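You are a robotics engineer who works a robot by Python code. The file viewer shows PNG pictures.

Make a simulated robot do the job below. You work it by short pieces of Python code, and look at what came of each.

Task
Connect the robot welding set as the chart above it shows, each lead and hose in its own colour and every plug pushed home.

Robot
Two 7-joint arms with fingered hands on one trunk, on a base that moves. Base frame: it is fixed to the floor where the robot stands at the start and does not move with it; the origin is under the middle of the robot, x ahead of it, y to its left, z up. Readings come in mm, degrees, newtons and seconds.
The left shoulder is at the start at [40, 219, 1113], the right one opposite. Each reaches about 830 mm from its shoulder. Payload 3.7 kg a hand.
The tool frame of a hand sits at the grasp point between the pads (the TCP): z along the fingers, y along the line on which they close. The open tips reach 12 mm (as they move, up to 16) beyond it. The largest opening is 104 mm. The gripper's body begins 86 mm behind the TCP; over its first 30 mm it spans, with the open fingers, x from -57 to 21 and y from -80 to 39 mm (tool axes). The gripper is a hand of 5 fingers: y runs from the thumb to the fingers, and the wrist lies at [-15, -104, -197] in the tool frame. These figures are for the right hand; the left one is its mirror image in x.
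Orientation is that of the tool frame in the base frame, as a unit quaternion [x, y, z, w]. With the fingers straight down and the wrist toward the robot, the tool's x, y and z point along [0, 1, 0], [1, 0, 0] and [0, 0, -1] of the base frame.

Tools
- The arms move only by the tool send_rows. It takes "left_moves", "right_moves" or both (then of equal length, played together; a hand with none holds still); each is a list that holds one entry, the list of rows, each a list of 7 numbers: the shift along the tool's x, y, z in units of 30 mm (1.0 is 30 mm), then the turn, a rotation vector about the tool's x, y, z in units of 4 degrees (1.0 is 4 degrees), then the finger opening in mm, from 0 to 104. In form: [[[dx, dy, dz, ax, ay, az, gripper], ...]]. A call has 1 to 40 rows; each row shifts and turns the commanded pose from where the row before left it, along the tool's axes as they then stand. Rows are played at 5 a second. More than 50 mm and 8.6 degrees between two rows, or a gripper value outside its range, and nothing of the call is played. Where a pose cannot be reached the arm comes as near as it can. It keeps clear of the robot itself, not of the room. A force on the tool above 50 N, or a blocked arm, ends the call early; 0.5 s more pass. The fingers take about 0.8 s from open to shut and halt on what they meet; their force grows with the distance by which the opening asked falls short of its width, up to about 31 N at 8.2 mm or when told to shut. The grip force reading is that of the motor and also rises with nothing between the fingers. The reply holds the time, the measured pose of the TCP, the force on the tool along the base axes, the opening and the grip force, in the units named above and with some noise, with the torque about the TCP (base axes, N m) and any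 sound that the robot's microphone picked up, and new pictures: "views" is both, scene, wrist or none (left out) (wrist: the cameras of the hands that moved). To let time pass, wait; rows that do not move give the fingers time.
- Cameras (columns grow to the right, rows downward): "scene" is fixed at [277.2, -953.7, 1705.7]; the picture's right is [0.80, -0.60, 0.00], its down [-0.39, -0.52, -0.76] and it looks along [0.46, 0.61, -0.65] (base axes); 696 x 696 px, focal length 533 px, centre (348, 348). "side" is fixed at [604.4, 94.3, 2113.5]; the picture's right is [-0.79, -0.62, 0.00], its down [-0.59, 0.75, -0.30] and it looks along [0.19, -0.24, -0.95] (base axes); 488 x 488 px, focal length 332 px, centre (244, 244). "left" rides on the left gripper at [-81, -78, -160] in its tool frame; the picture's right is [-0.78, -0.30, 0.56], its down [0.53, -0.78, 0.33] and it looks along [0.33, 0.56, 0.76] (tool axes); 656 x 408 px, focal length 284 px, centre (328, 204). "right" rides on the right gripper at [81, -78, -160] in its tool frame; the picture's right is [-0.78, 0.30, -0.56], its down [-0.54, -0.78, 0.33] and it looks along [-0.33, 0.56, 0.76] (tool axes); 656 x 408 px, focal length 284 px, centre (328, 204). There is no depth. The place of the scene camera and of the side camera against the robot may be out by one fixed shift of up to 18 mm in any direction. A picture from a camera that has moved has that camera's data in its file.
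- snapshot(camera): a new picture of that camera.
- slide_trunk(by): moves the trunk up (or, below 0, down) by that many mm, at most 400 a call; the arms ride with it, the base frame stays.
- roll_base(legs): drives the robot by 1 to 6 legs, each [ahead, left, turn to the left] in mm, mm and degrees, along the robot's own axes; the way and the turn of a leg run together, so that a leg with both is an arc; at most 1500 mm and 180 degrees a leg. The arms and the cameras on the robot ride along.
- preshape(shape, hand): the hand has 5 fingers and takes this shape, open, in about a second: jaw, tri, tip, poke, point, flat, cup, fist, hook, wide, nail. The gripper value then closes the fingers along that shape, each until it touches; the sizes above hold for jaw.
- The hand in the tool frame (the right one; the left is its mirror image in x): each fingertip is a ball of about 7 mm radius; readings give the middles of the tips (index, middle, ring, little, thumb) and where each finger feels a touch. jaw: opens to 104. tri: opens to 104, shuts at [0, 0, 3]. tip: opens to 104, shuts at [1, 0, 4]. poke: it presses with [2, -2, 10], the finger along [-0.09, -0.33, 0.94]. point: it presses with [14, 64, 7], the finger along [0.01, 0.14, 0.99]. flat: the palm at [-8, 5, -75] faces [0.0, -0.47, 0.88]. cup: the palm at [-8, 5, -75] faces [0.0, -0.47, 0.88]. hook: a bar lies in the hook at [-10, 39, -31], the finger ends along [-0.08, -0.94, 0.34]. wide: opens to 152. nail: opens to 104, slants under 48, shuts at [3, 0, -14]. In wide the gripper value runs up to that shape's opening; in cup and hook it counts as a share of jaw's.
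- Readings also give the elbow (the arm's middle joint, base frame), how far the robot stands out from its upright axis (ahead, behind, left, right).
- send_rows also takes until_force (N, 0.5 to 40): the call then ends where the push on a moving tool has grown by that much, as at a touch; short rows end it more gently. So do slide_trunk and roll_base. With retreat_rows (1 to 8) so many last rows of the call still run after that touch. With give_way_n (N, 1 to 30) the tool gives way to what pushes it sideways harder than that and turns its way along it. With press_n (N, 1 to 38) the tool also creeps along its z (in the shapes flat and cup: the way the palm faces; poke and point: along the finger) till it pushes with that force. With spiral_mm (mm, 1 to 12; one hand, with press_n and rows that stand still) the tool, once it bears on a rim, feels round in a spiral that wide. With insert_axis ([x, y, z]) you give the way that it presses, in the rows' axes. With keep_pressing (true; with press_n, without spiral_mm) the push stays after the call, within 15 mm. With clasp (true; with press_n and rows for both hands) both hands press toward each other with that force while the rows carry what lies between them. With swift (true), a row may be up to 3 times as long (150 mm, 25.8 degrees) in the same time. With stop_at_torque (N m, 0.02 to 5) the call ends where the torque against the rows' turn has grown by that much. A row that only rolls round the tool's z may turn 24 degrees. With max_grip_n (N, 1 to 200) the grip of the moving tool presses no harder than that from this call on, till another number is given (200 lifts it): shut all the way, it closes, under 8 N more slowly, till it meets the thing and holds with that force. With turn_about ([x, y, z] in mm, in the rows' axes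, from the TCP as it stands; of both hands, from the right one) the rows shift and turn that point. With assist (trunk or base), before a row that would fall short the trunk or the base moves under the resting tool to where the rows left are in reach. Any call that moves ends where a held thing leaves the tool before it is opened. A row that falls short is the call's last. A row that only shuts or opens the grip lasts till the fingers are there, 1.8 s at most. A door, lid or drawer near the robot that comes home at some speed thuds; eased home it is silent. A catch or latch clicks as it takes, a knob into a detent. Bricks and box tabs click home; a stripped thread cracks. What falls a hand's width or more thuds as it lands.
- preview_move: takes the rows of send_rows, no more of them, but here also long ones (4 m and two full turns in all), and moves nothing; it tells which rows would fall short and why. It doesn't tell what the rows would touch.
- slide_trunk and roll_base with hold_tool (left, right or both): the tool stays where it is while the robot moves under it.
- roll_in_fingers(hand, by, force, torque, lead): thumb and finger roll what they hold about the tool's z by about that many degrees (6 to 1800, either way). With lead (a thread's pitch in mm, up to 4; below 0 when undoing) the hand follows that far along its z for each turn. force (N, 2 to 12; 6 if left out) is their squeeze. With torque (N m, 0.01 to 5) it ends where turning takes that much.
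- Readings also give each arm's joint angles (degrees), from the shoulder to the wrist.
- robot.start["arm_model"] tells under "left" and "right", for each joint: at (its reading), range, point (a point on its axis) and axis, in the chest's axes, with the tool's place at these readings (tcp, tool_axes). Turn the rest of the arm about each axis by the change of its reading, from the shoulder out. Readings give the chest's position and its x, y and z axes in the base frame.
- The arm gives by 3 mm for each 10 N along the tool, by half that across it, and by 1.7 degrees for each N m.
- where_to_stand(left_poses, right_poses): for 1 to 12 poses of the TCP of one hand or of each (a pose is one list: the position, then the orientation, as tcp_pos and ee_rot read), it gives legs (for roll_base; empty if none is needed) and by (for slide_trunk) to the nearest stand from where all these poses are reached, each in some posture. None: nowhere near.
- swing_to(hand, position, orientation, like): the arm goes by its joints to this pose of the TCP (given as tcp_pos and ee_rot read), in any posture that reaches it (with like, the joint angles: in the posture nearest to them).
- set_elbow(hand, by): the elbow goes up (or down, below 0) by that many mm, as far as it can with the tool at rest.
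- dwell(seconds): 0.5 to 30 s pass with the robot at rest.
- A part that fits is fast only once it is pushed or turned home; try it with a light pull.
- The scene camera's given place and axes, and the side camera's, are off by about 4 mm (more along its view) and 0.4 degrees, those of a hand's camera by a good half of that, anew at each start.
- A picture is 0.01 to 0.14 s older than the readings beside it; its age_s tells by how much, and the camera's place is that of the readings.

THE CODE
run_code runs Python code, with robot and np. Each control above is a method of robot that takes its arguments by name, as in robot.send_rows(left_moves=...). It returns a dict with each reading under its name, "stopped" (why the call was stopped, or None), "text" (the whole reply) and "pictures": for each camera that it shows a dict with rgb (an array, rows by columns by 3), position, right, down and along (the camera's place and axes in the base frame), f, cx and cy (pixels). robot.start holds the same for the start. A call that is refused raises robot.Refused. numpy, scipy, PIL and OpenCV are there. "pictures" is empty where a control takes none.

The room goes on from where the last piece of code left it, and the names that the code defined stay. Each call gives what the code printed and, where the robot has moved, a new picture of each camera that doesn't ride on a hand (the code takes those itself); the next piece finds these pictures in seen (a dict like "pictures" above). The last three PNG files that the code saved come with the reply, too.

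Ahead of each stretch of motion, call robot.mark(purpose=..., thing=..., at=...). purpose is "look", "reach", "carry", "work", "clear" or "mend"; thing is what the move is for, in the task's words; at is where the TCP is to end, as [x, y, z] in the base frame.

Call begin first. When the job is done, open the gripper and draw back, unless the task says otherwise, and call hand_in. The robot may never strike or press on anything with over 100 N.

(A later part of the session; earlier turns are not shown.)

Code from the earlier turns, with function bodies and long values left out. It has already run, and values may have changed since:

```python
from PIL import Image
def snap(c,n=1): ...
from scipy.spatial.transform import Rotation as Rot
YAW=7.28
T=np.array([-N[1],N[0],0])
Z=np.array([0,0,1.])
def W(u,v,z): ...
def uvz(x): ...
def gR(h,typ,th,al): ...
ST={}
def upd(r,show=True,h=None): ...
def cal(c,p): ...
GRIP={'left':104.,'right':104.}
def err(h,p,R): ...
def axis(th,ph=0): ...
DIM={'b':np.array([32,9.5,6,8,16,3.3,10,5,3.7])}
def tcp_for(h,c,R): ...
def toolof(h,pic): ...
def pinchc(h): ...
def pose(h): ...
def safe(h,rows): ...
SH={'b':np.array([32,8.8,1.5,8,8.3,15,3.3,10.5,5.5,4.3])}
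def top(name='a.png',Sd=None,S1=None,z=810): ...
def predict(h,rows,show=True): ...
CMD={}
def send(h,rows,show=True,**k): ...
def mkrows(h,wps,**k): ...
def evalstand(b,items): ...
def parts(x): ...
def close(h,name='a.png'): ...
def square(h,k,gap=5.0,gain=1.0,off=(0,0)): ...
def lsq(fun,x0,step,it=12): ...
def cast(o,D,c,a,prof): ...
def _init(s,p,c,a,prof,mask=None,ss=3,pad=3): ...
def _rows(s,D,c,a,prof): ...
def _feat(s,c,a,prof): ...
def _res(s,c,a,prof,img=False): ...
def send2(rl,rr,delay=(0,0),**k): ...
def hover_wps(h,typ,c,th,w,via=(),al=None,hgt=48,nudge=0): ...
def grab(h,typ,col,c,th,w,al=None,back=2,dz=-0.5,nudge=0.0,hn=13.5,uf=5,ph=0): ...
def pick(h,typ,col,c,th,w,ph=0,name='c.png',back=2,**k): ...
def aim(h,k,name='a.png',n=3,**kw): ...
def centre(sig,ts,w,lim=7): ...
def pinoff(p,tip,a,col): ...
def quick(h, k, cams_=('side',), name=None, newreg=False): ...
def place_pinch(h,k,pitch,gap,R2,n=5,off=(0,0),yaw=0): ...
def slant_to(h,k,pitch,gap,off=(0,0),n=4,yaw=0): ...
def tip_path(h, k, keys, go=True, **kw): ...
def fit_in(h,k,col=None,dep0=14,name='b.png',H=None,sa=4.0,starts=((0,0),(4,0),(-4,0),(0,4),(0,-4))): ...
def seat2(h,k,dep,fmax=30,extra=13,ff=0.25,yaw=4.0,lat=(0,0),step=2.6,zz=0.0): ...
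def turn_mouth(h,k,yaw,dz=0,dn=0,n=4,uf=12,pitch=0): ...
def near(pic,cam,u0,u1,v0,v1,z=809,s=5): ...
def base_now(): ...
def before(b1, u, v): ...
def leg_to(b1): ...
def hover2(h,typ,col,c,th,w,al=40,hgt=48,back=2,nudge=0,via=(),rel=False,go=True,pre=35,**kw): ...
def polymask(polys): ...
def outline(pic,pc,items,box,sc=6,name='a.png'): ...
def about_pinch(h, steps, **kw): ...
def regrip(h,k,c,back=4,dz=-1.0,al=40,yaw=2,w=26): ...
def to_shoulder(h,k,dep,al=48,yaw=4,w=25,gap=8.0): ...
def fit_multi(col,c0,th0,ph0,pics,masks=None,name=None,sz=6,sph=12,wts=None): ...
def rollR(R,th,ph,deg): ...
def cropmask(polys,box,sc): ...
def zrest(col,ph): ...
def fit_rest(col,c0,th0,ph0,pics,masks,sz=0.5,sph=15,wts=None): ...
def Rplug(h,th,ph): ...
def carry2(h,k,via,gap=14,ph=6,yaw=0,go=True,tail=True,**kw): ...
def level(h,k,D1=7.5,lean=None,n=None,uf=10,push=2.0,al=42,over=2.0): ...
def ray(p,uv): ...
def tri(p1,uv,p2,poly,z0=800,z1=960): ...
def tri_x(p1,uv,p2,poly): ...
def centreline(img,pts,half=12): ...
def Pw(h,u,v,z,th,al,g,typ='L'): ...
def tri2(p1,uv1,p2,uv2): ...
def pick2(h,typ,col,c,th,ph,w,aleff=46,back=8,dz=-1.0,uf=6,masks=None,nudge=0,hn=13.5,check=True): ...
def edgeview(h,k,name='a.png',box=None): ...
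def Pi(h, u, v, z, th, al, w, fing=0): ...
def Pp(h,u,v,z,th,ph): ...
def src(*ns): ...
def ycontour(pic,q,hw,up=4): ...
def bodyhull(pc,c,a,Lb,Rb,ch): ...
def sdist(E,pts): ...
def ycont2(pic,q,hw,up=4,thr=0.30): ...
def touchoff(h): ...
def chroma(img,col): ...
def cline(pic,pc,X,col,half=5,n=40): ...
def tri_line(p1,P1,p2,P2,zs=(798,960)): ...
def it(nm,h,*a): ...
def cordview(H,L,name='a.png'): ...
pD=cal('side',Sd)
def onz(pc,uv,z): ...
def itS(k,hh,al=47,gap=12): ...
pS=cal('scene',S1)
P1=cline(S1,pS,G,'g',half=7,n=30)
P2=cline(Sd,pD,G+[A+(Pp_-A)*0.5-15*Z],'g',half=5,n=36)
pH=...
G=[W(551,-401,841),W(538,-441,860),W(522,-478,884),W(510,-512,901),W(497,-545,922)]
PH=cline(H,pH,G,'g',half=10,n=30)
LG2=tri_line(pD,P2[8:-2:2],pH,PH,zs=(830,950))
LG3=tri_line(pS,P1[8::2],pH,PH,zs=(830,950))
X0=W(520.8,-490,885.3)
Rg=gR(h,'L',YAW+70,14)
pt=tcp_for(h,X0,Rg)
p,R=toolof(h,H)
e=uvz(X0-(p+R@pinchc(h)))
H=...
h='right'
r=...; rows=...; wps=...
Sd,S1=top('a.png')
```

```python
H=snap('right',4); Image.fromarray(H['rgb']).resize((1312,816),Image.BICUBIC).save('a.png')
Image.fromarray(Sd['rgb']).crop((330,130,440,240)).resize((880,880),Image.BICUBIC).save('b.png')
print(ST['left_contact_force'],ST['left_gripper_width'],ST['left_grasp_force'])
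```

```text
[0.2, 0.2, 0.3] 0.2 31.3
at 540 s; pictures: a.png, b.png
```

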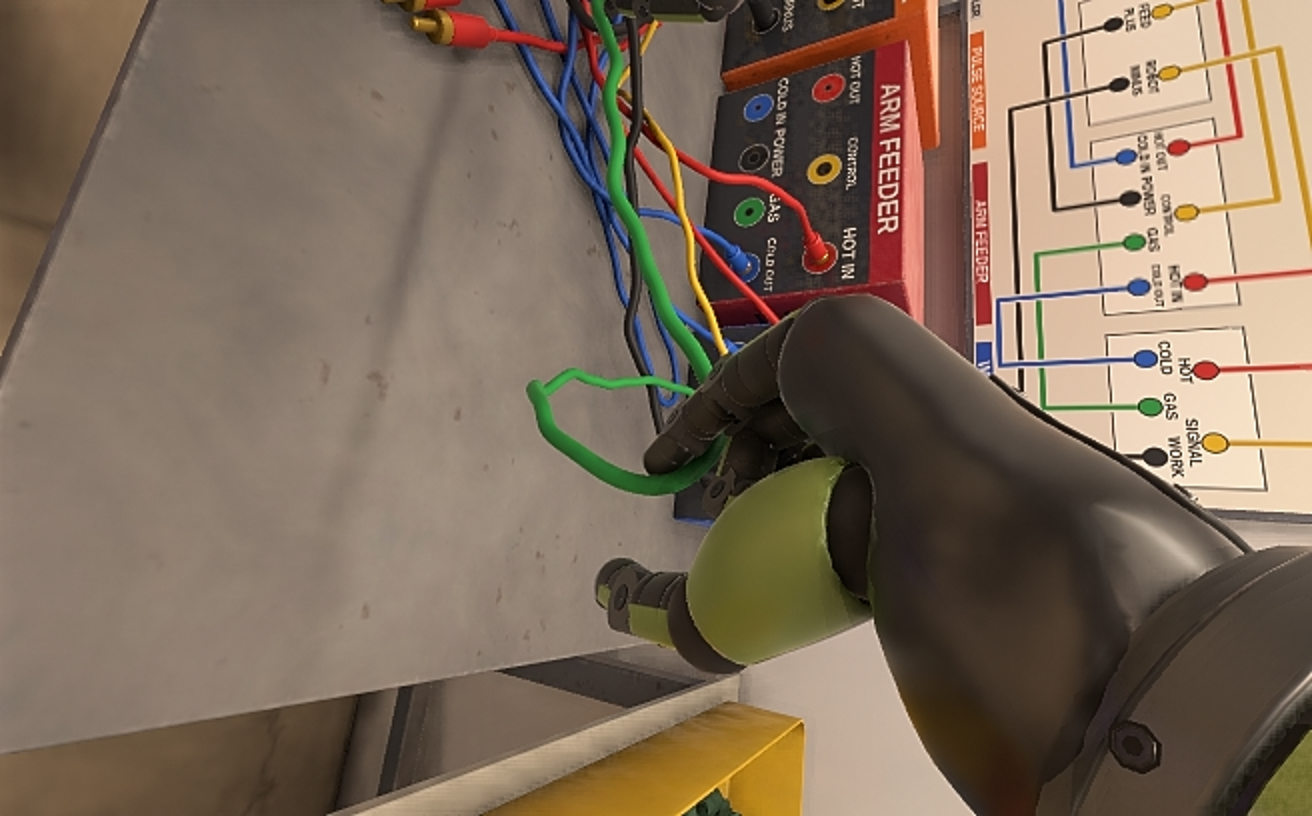

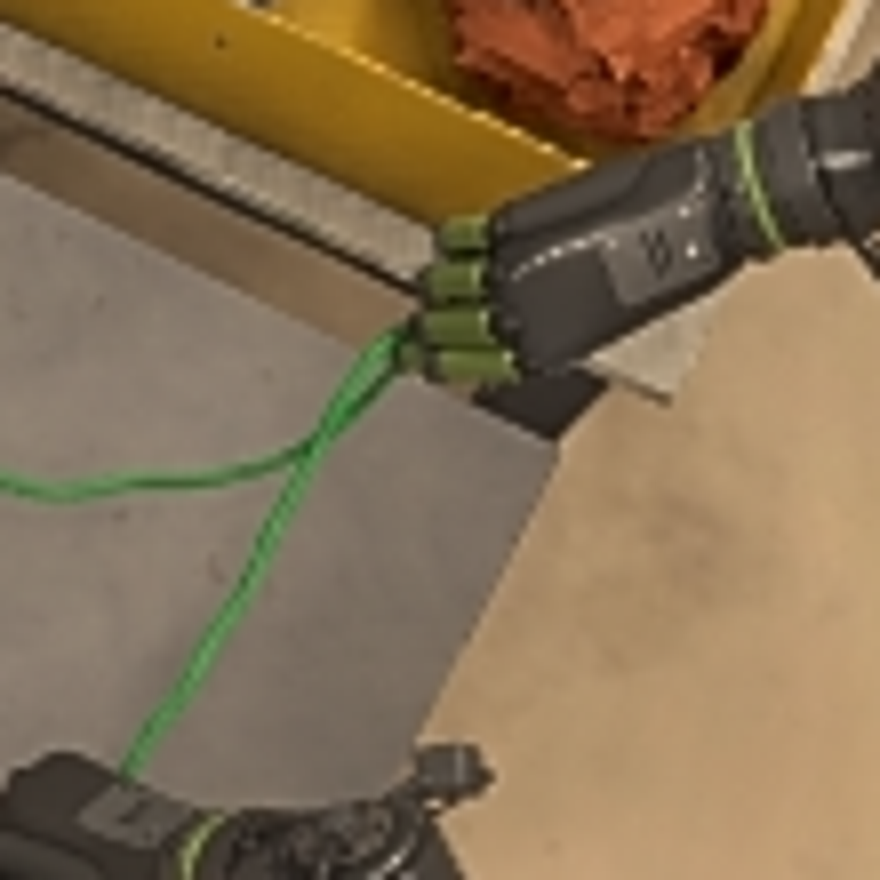

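```python
h='right'; CMD[h]=None; p0,R0=pose(h)
R1=R0@Rot.from_rotvec(np.radians([-22,0,0])).as_matrix(); print('tool z',uvz(R0[:,2]),'->',uvz(R1[:,2]))
p1=W(480,-805,905)
wps=[(p1,R1,90),(p1-55*R1[:,2]+8*T,R1,90),(W(480,-860,1030),R0,60)]
rows=mkrows(h,wps,vmax=22,wmax=5); predict(h,rows); print(len(rows))
if safe(h,rows):
    robot.mark(purpose="mend",thing="green hose caught on the right index finger",at=list(wps[-1][0])); r=send(h,rows)
H=snap('right',4); Image.fromarray(H['rgb']).save('b.png'); Sd,S1=top('a.png')
```

```text
tool z [ 0.47 -0.2  -0.86] -> [ 0.58  0.16 -0.8 ]
  predicted q [ 75. 102. -67. 104. 121. -57. -81.] e 0.0 elbow [  67. -914. 1173.] lowest 1153
14
t 543.5 stopped: None
  right uvz [ 479.21 -858.24 1031.1 ] F [-0.39  0.86 -0.4 ] w 58.7 g 0.0 q [74.0, 102.4, -66.2, 104.2, 120.3, -57.0, -79.9] elb [  63. -910. 1173.]
  | right joints allow a turn about the tool's z of: [40.0, -140.0]
at 543 s; pictures: scene, side, b.png, a.png
```

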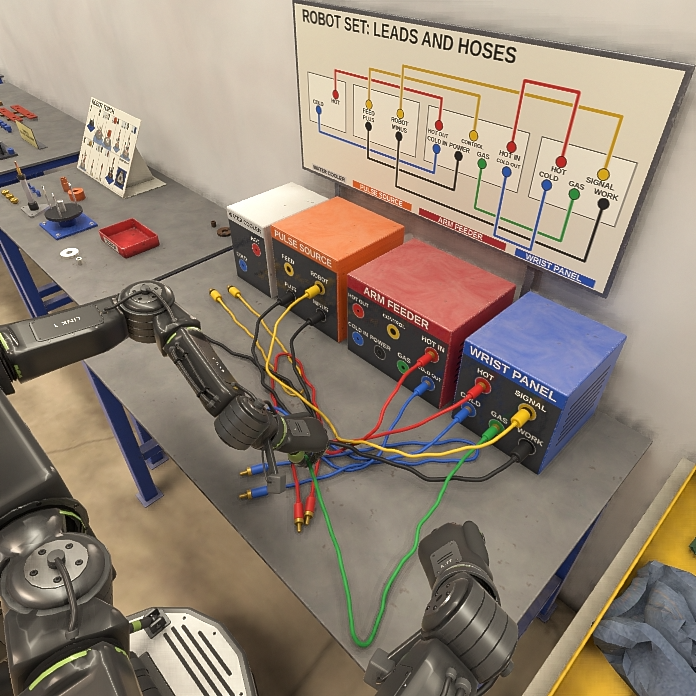

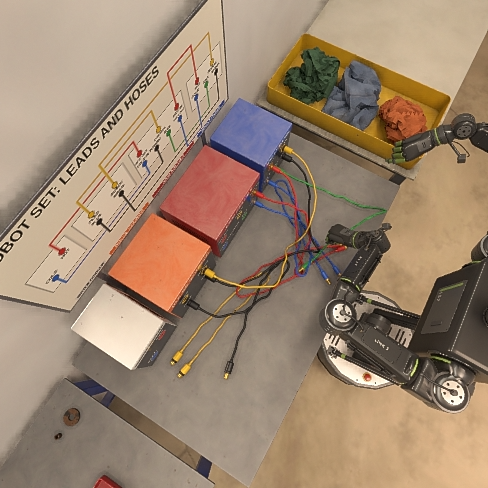

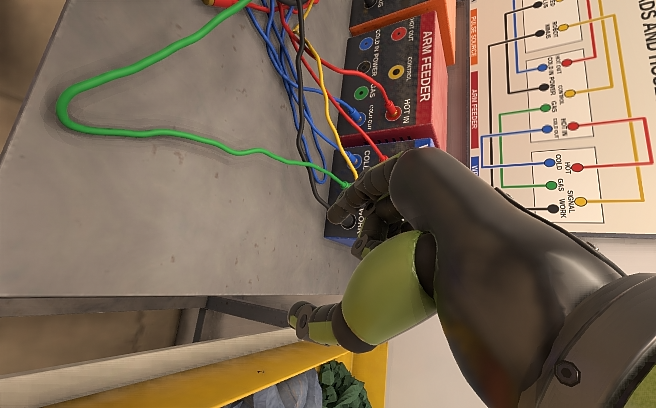

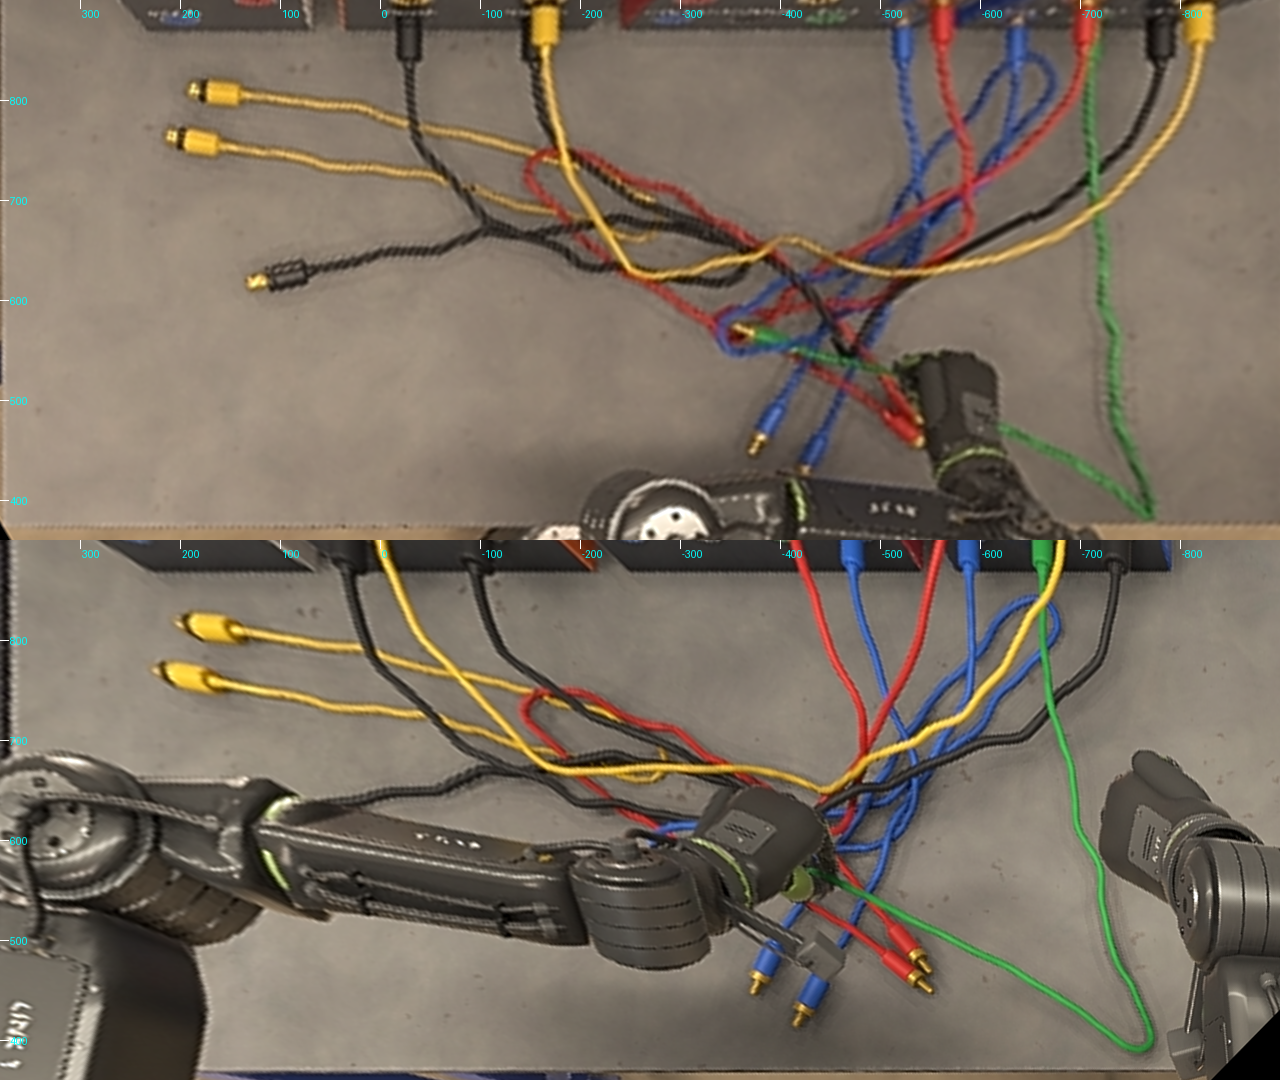

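```python
h='left'; CMD[h]=None
wps=[Pw(h,503,-535,925,68,14,1),Pw(h,492,-575,990,55,14,1),Pw(h,500,-630,1000,28,16,1)]
rows=mkrows(h,wps,vmax=14,wmax=4); predict(h,rows); print(len(rows))
if safe(h,rows):
    robot.mark(purpose="work",thing="lift the green hose's plug out into the open",at=list(Pw(h,455,-660,840,20,20,1)[0]))
    r=send(h,rows)
H=snap(h,4); Image.fromarray(H['rgb']).save('b.png'); Sd,S1=top('a.png')
```

```text
predicted q [ 95. -15. -87.  77.  62. -69.  31.] e 0.0 elbow [ 410. -264. 1180.] lowest 1133
19
t 547.9 stopped: None
  left uvz [ 498.76 -630.99 1004.5 ] F [ 1.08 -0.24 -0.1 ] w 0.2 g 31.3 q [94.2, -14.9, -85.2, 78.5, 60.8, -70.0, 30.9] elb [ 412. -261. 1177.]
  | left joints allow a turn about the tool's z of: [50.0, -30.0]
at 548 s; pictures: scene, side, b.png, a.png
```

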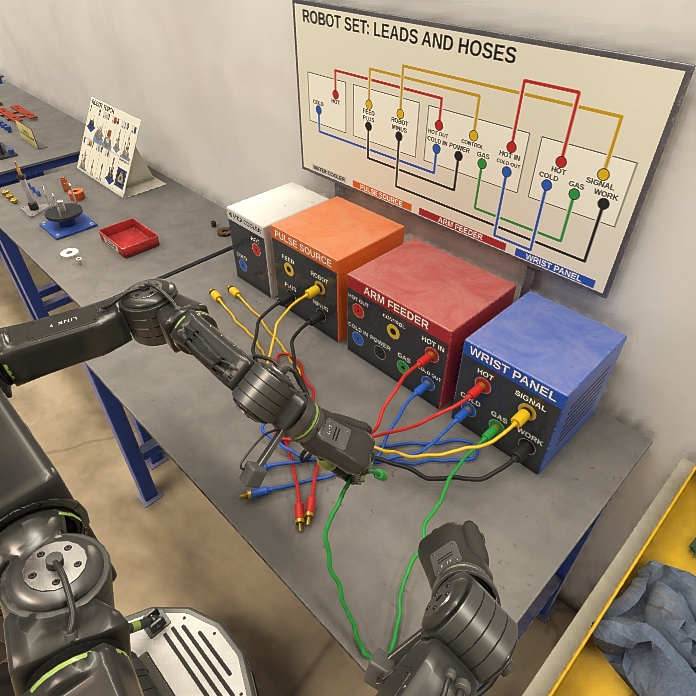

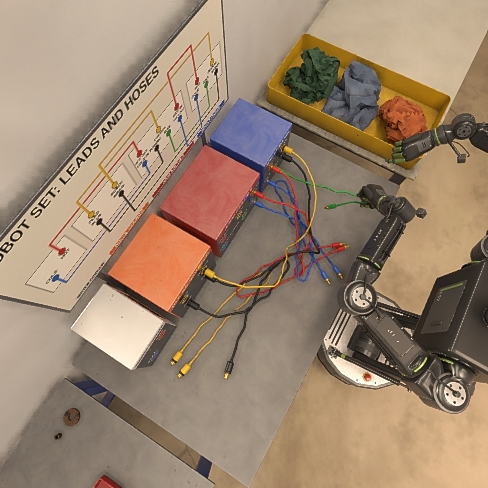

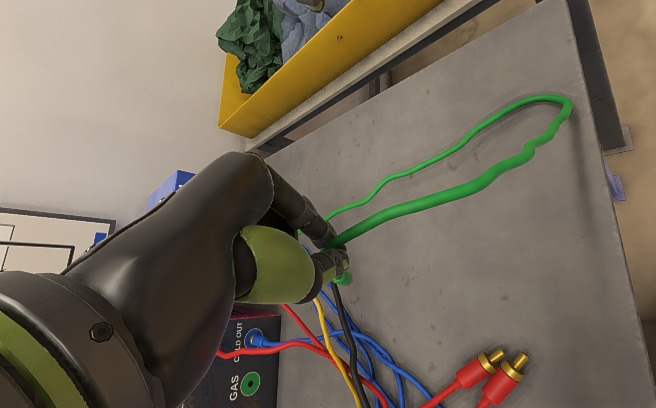

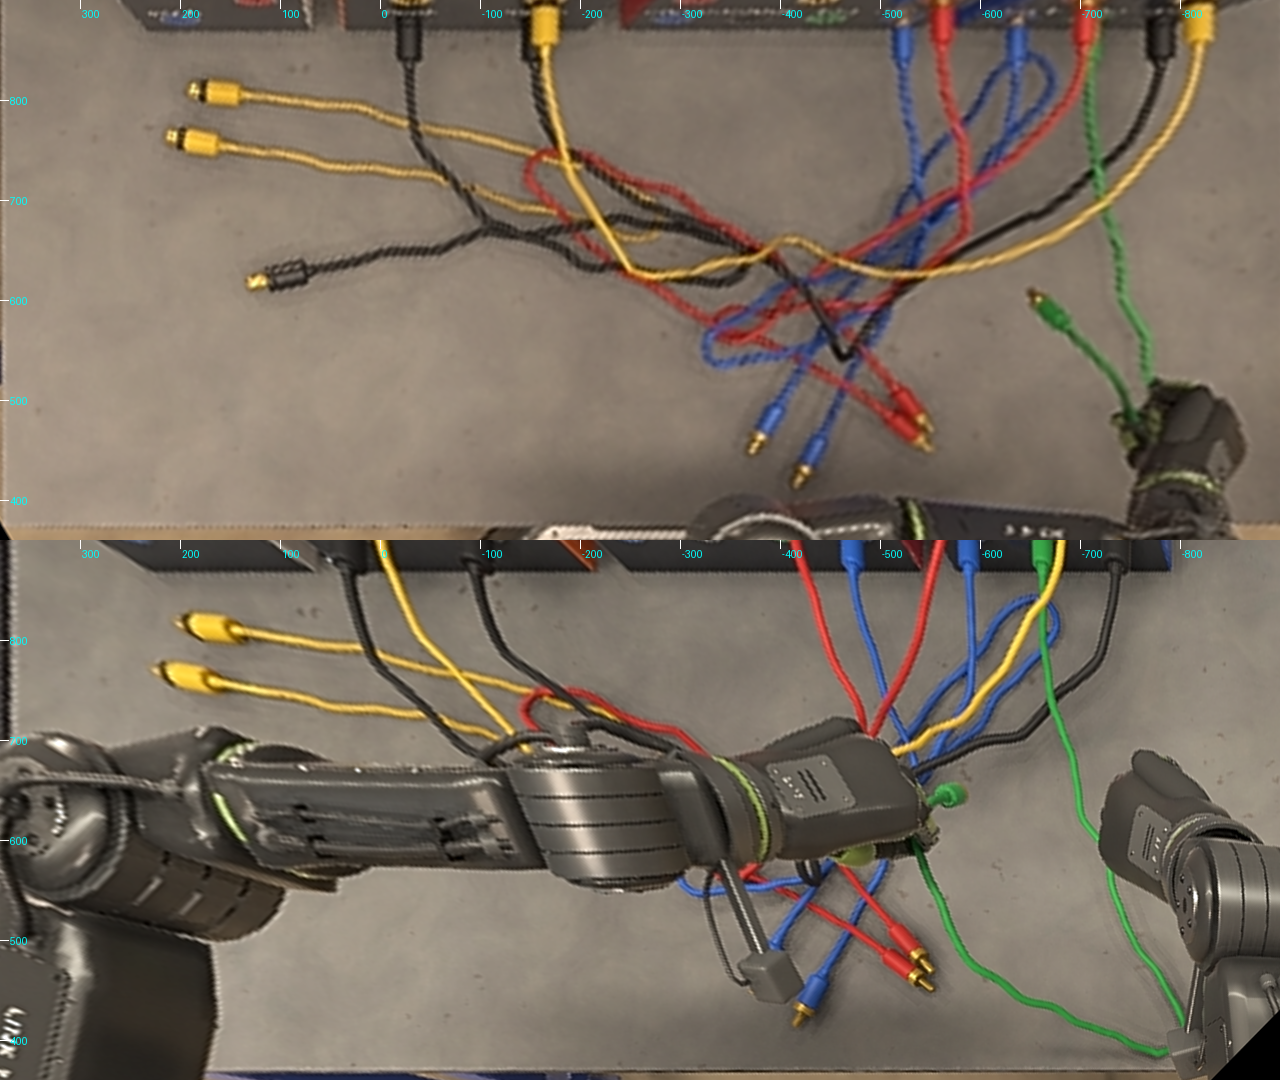

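```python
items=[it('lay','left',450,-678,838,25,20),it('pick','left',562,-628,810,25,46),it('pickh','left',562,-628,900,25,46),it('pick45','left',562,-628,810,45,46),itS('fGAS','left'),it('kA','left',627,97,812,100,46)]
for b in [(69,-377,0,1150),(69,-470,0,1150),(130,-470,0,1150),(190,-470,0,1150),(150,-550,0,1150),(190,-550,0,1150)]: evalstand(b,items)
CMD[h]=None
wps=[Pw(h,490,-643,940,26,18,1),Pw(h,464,-665,875,25,20,1),Pw(h,452,-675,838,25,20,1)]
rows=mkrows(h,wps,vmax=14,wmax=4); predict(h,rows); print(len(rows),safe(h,rows))
```

```text
(69, -377, 0, 1150) lay:NO L513 m2=2 el1081 | pick:NO L548 m2=2 el967 | pickh:NO L526 m2=2 el1037 | pick45:NO L557 m2=2 el1009 | fGAS:NO L607 m2=18 el1072 | kA:ok L489 m2=40 el889
(69, -470, 0, 1150) lay:ok L452 m2=15 el1003 | pick:ok L486 m2=17 el942 | pickh:ok L458 m2=18 el1021 | pick45:ok L527 m2=6 el955 | fGAS:NO L611 m4=6 el1075 | kA:ok L517 m6=50 el1036
(130, -470, 0, 1150) lay:ok L421 m2=13 el992 | pick:ok L452 m2=17 el915 | pickh:ok L423 m2=17 el1017 | pick45:ok L497 m2=6 el927 | fGAS:ok L555 m2=42 el1043 | kA:ok L466 m6=46 el1049
(190, -470, 0, 1150) lay:ok L398 m2=9 el928 | pick:ok L425 m2=16 el885 | pickh:ok L394 m2=14 el1014 | pick45:ok L473 m2=6 el899 | fGAS:ok L498 m2=49 el1006 | kA:ok L419 m4=43 el1075
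(150, -550, 0, 1150) lay:ok L346 m4=25 el983 | pick:ok L384 m2=31 el895 | pickh:ok L349 m2=22 el883 | pick45:ok L425 m6=18 el896 | fGAS:ok L531 m2=54 el1038 | kA:ok L490 m6=60 el1078
(190, -550, 0, 1150) lay:ok L328 m6=21 el970 | pick:ok L364 m4=30 el872 | pickh:ok L327 m6=18 el874 | pick45:ok L407 m6=15 el874 | fGAS:ok L493 m2=59 el1014 | kA:ok L462 m4=54 el1097
  predicted q [ 57. -21. -82.  73.  23. -74.  23.] e 41.1 elbow [ 355. -293.  996.] lowest 996
PREVIEW: left hand would fall short: row 13, 14, 15 (row 13: joint 2 at its end (1 is at the shoulder); short by 7.0 mm and 0.0 degrees; no clear posture reaches the last pose from here; it does with the base -71.0 mm ahead and -71.0 to the left; it does with the tool turned by [-3.0, -14.0, -4.0] degrees about the base axes; with assist the robot looks for a place from which the rows are in reach)
15 False
at 548 s; pictures: scene, side
```

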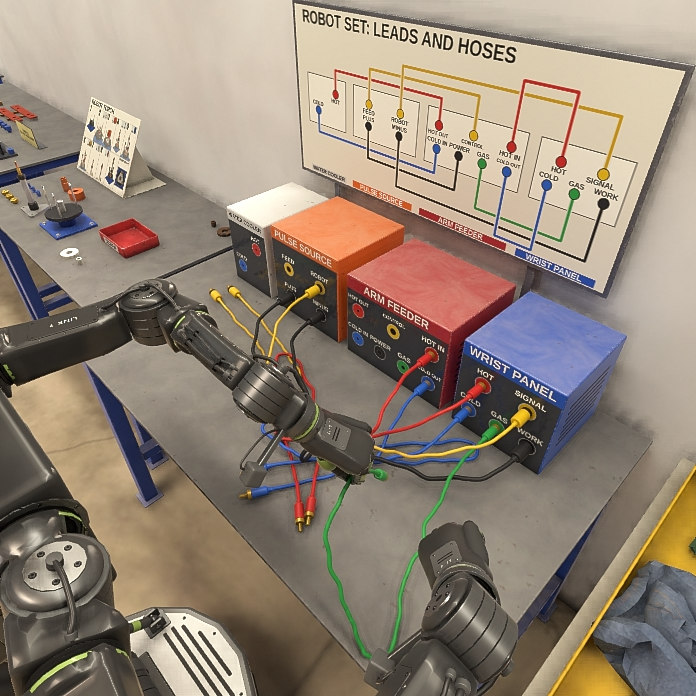

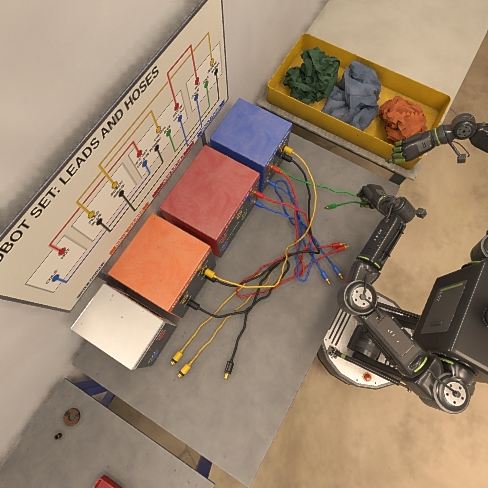

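```python
pS,pD=cal('scene',S1),cal('side',Sd)
Image.fromarray(np.hstack([np.array(Image.fromarray(S1['rgb']).crop((500,440,696,696)).resize((588,768),Image.BICUBIC)),np.array(Image.fromarray(Sd['rgb']).crop((260,20,456,276)).resize((588,768),Image.BICUBIC))])).save('a.png')
for uv in [(690,487),(640,555),(600,612)]:
    print(tri(pS,np.array(uv,float),pD,[(268,91),(345,127),(420,161)],z0=500,z1=1100))
```

```text
(array([  999., -1012.,   865.]), np.float64(0.49))
(array([  795., -1004.,   874.]), np.float64(0.33))
(array([  656., -1000.,   883.]), np.float64(0.17))
at 548 s; pictures: a.png
```

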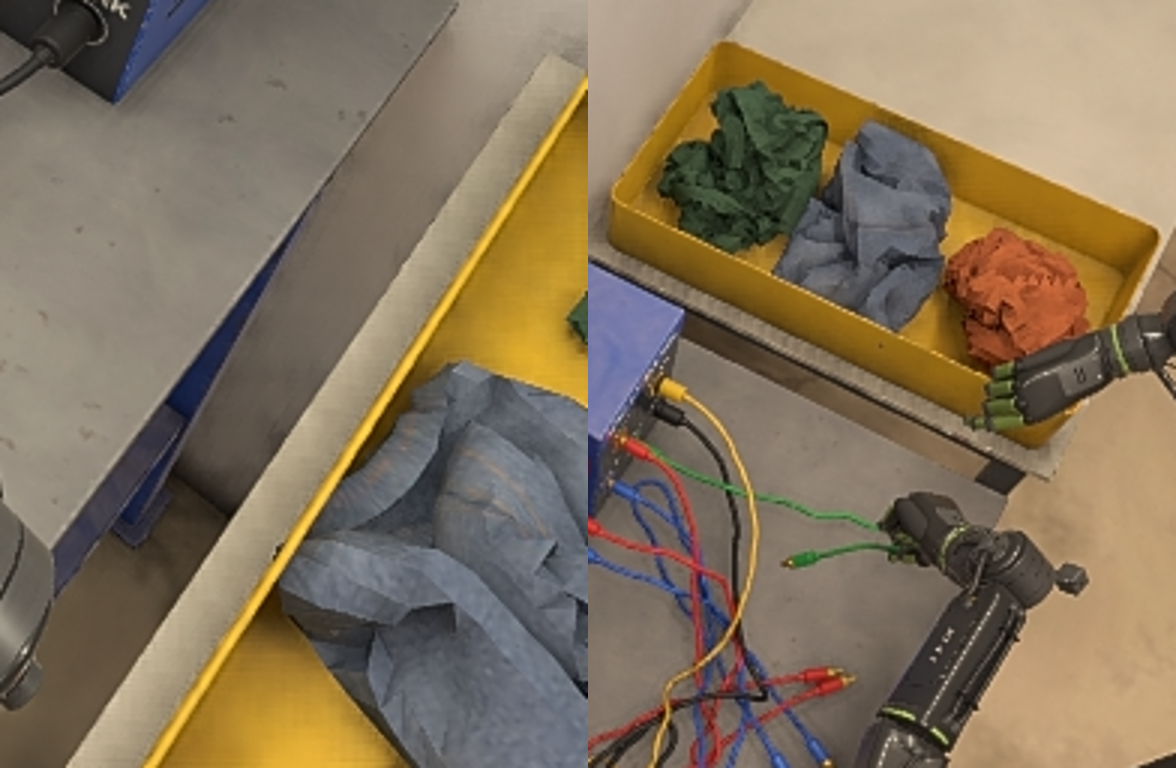

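```python
robot.mark(purpose="carry",thing="green hose's plug to the open bench",at=list(Pw(h,452,-675,838,25,20,1)[0]))
r=upd(robot.roll_base(legs=[leg_to((165,-515,0))],hold_tool='left')); CMD.clear(); print(base_now(),r['stopped'])
wps=[Pw(h,490,-643,940,26,18,1),Pw(h,464,-665,875,25,20,1),Pw(h,452,-675,838,25,20,1)]
rows=mkrows(h,wps,vmax=14,wmax=4); predict(h,rows)
if safe(h,rows):
    r=send(h,rows)
H=snap(h,4); Image.fromarray(H['rgb']).save('b.png'); Sd,S1=top('a.png')
```

```text
t 552.0 stopped: None
  left uvz [ 495.44 -633.29 1003.8 ] F [-0.04 -0.3   0.  ] w 0.2 g 31.0 q [95.1, 6.5, -83.8, 122.1, 59.1, -82.0, 50.5] elb [ 521. -282. 1179.]
  right uvz [  573.79 -1000.17  1032.3 ] F [-0.42 -0.15  0.5 ] w 58.8 g 0.1 q [76.2, 102.1, -67.4, 104.1, 119.7, -58.0, -79.2] elb [  162. -1053.  1168.]
(np.float64(164.98947648527468), np.float64(-523.527489869553), -0.08000000000000007) None
  predicted q [  79.   -7. -107.  116.   31.  -80.   61.] e 0.0 elbow [ 511. -358. 1084.] lowest 1084
t 556.3 stopped: None
  left uvz [ 450.86 -676.08  841.4 ] F [ 0.45 -0.46  0.  ] w 0.2 g 31.3 q [62.9, -3.3, -96.5, 116.3, 23.0, -88.3, 45.7] elb [ 485. -339. 1001.]
  | left joints allow a turn about the tool's z of: [120.0, -40.0]
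at 556 s; pictures: scene, side, b.png, a.png
```

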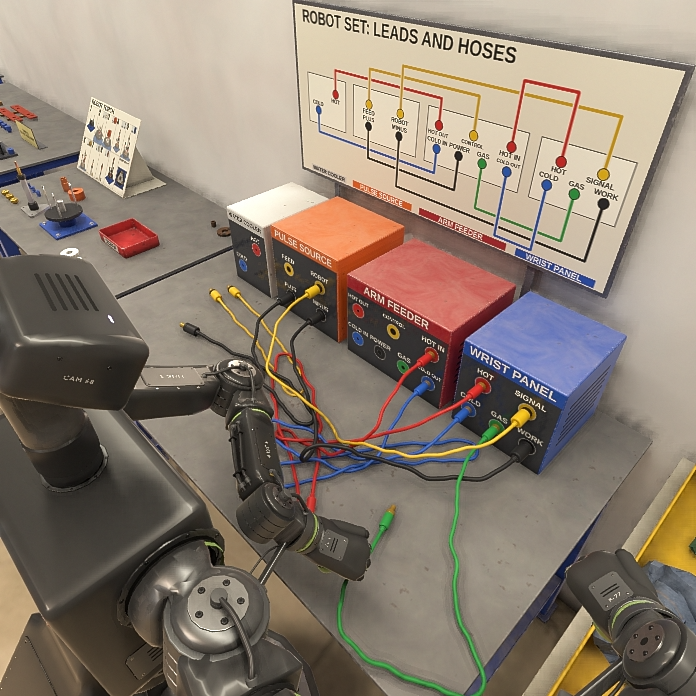

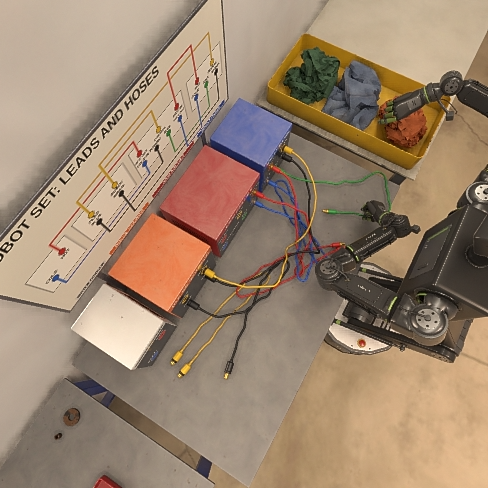

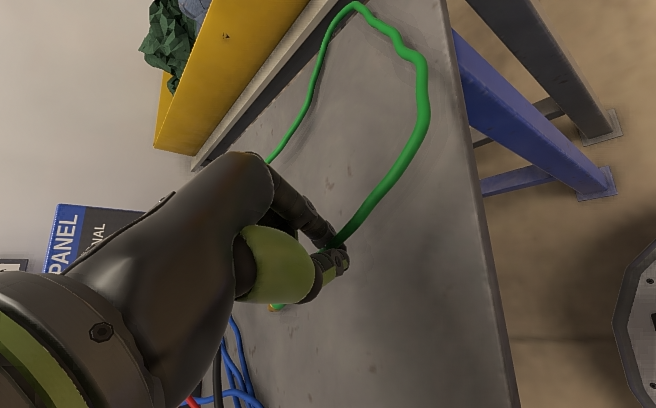

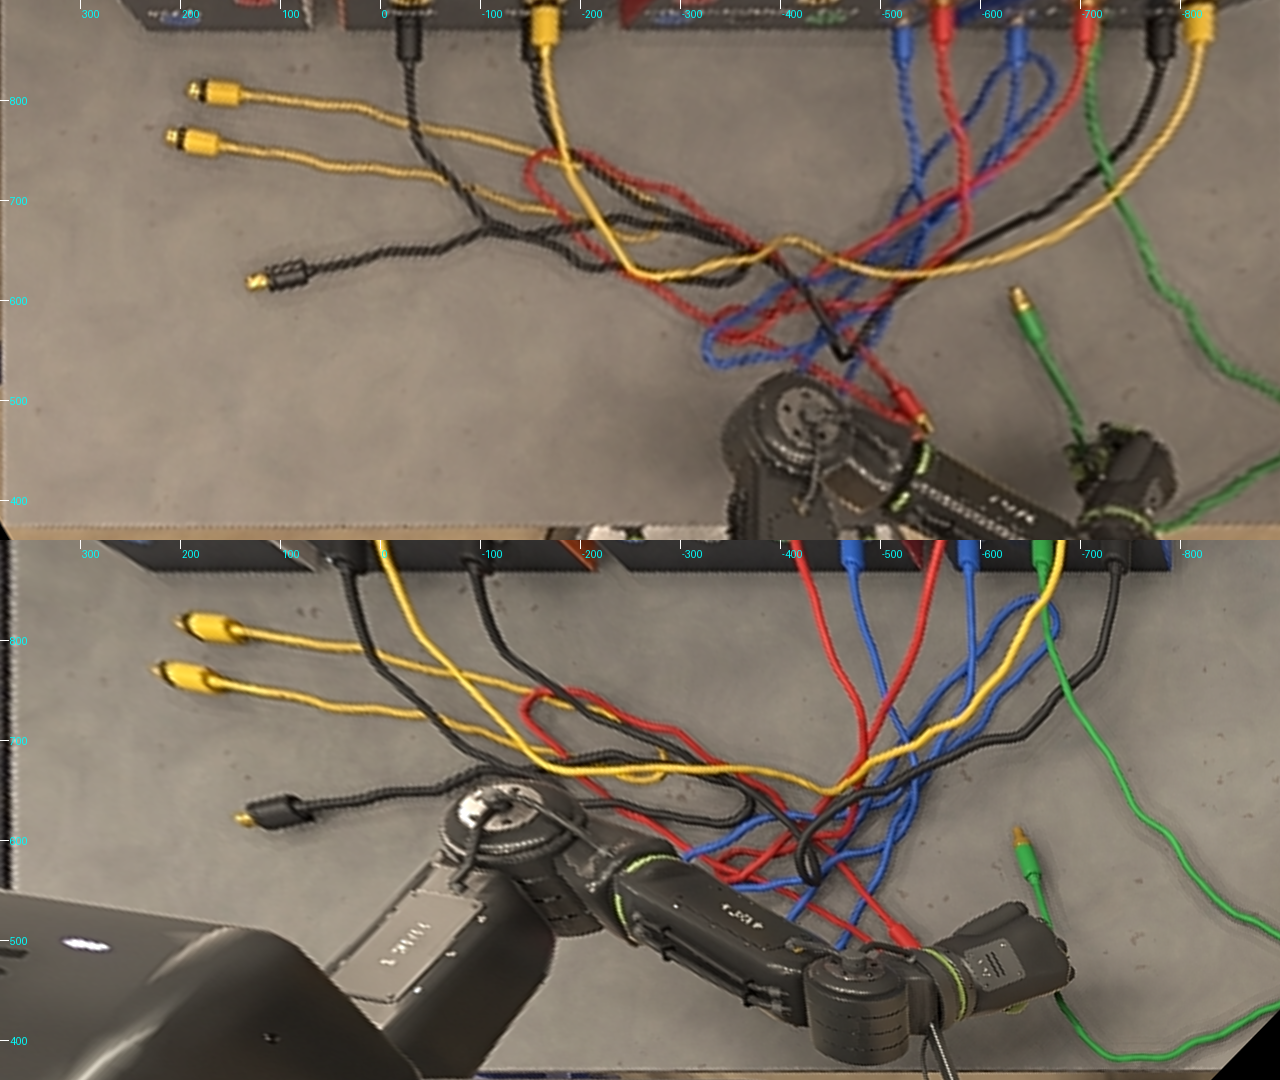

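```python
CMD[h]=None; p0,R0=pose(h)
robot.mark(purpose="clear",thing="green hose",at=list(p0+60*Z))
GRIP[h]=34; rows=[[0,0,0,0,0,0,34.]]+mkrows(h,[(p0+30*Z,R0,34),Pw(h,520,-662,900,21,34,32)],vmax=22,wmax=5)
if safe(h,rows):
    r=send(h,rows); H=snap(h,5); Image.fromarray(H['rgb']).save('b.png'); S1=snap('scene',6); Sd=snap('side',6)
    Image.fromarray(np.hstack([near(Sd,'side',500,660,-720,-560,z=812,s=4),near(S1,'scene',500,660,-720,-560,z=812,s=4)])).save('a.png')
print(DIM['g'],SH['g'])
```

```text
t 558.9 stopped: None
  left uvz [ 519.23 -663.34  902.7 ] F [ 0.17 -0.22 -0.2 ] w 30.7 g 0.0 q [69.6, -1.5, -90.9, 116.0, 23.2, -91.0, 31.5] elb [ 501. -331. 1039.]
  | left joints allow a turn about the tool's z of: [120.0, -40.0]
[32.7   8.95  7.    8.95 16.3   4.8  10.6   4.76  3.5 ] [32.7   8.95  2.2   7.    8.95 16.3   4.8  10.6   5.6   4.  ]
at 559 s; pictures: scene, side, b.png, a.png
```

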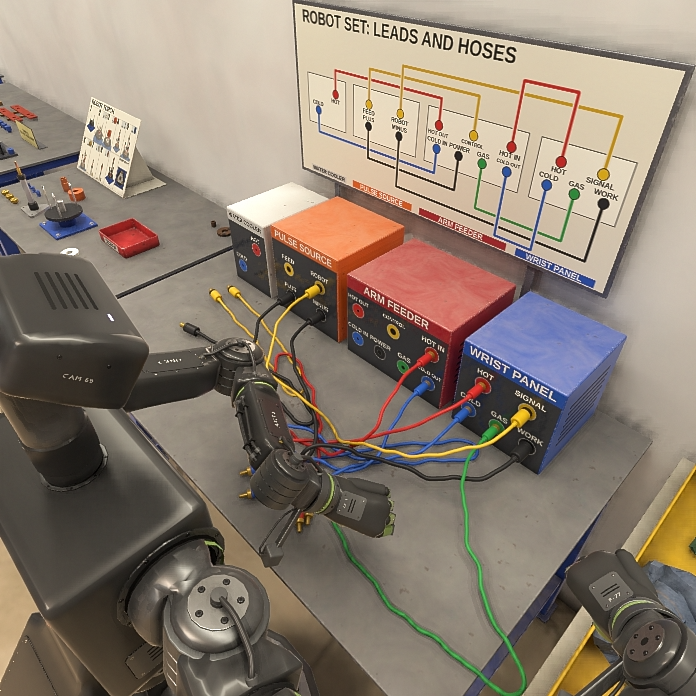

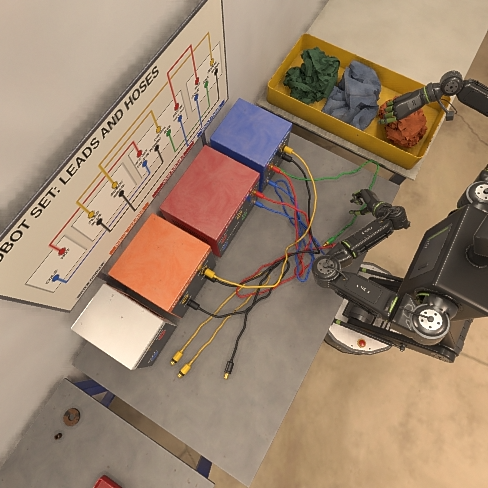

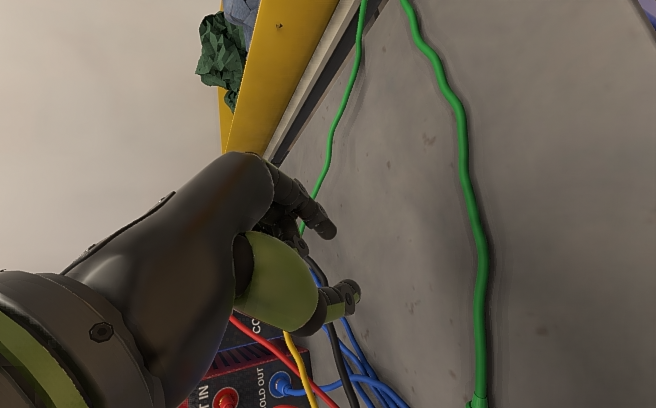

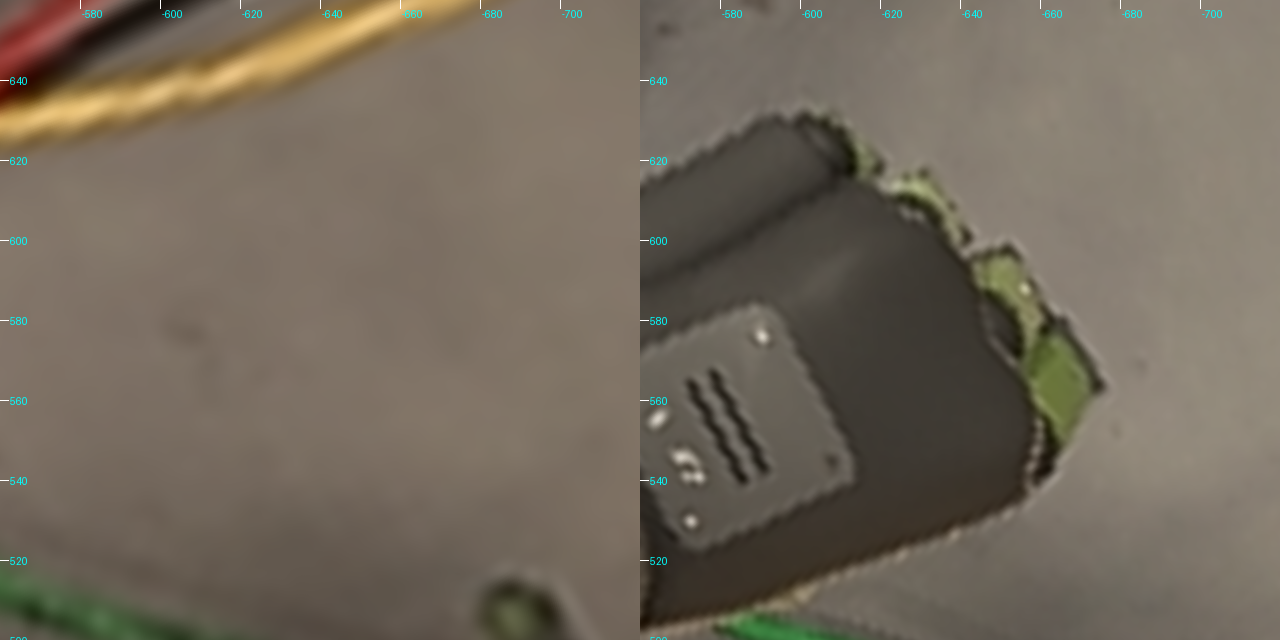

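```python
Sd=snap('side',10)
Image.fromarray(near(Sd,'side',420,620,-640,-420,z=810,s=4.5)).save('a.png')
HR=snap('right',6); Image.fromarray(HR['rgb']).resize((1312,816),Image.BICUBIC).save('b.png')
pH=cal(h,H); print([onz(pH,uv,805).round() for uv in [(480,395),(483,260),(458,110),(407,5)]])
```

```text
[array([ 520., -552.,  805.]), array([ 486., -645.,  805.]), array([ 469., -758.,  805.]), array([ 486., -883.,  805.])]
at 559 s; pictures: a.png, b.png
```

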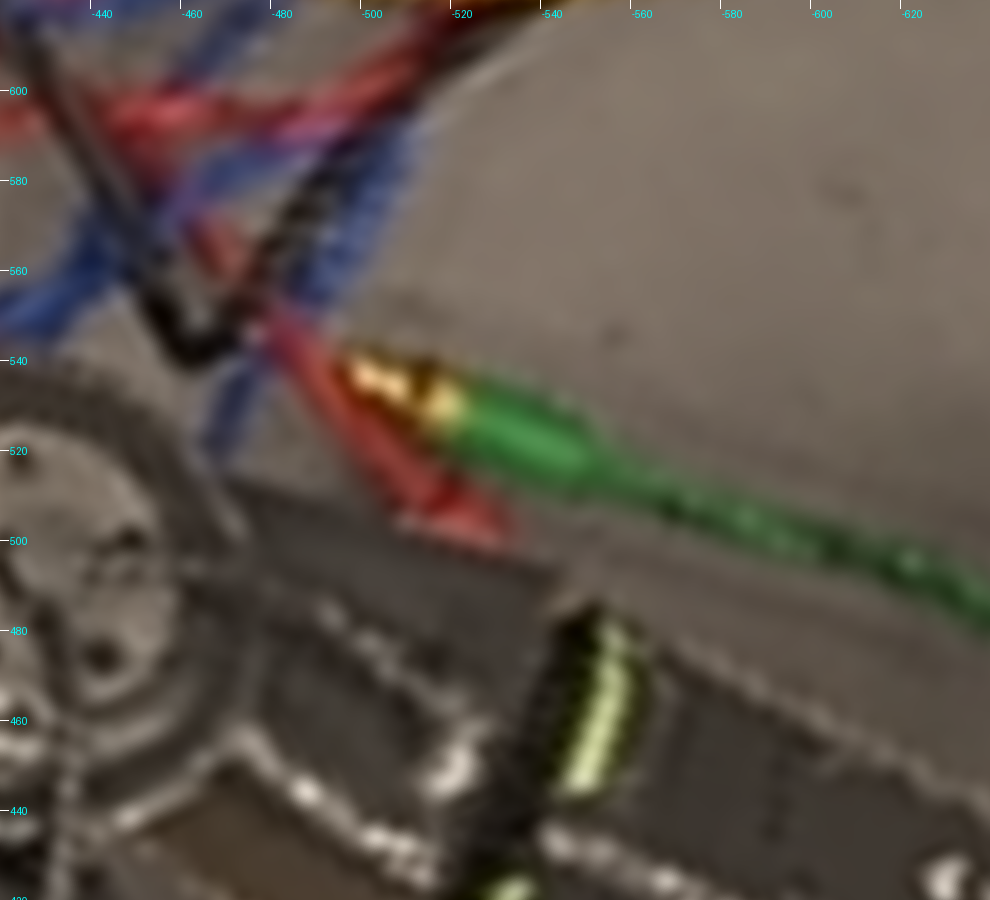

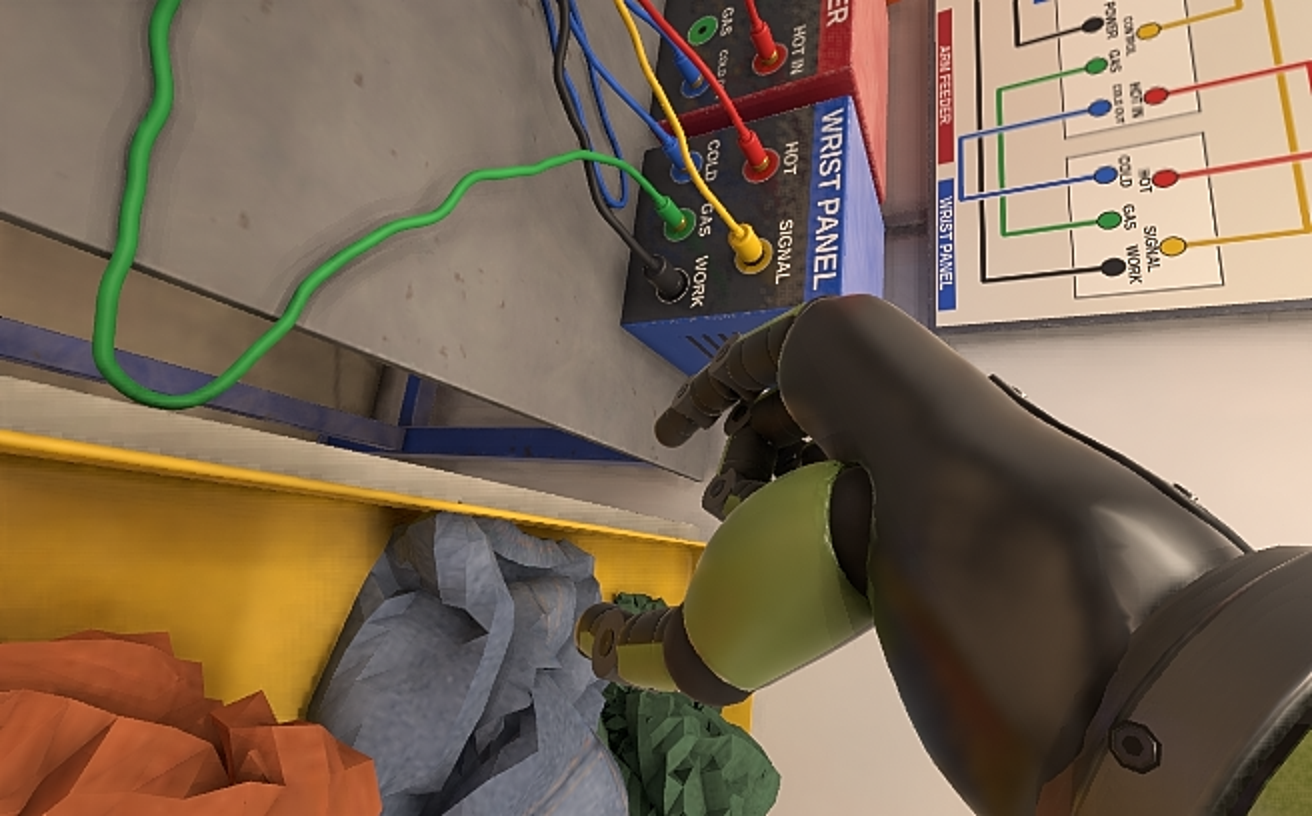

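```python
cG=W(523,-538,809.3); thG=YAW+69
for al in (46,42):
    CMD[h]=None; Rg=gR(h,'L',thG,al); pt=tcp_for(h,cG-8*axis(thG),Rg)
    rows=mkrows(h,[(pt+80*Z-10*T,Rg,28),(pt+45*Z,Rg,28),(pt,Rg,28)],vmax=24,wmax=6.5); predict(h,rows); print(al,len(rows),safe(h,rows))
CMD[h]=None
```

```text
predicted q [  85.  -18. -124.  101.   49. -108.   91.] e 0.0 elbow [ 500. -415. 1113.] lowest 1031
46 13 True
  predicted q [  83.  -14. -121.  104.   45. -108.   90.] e 0.0 elbow [ 506. -396. 1105.] lowest 1029
42 13 True
at 559 s; pictures: scene, side
```

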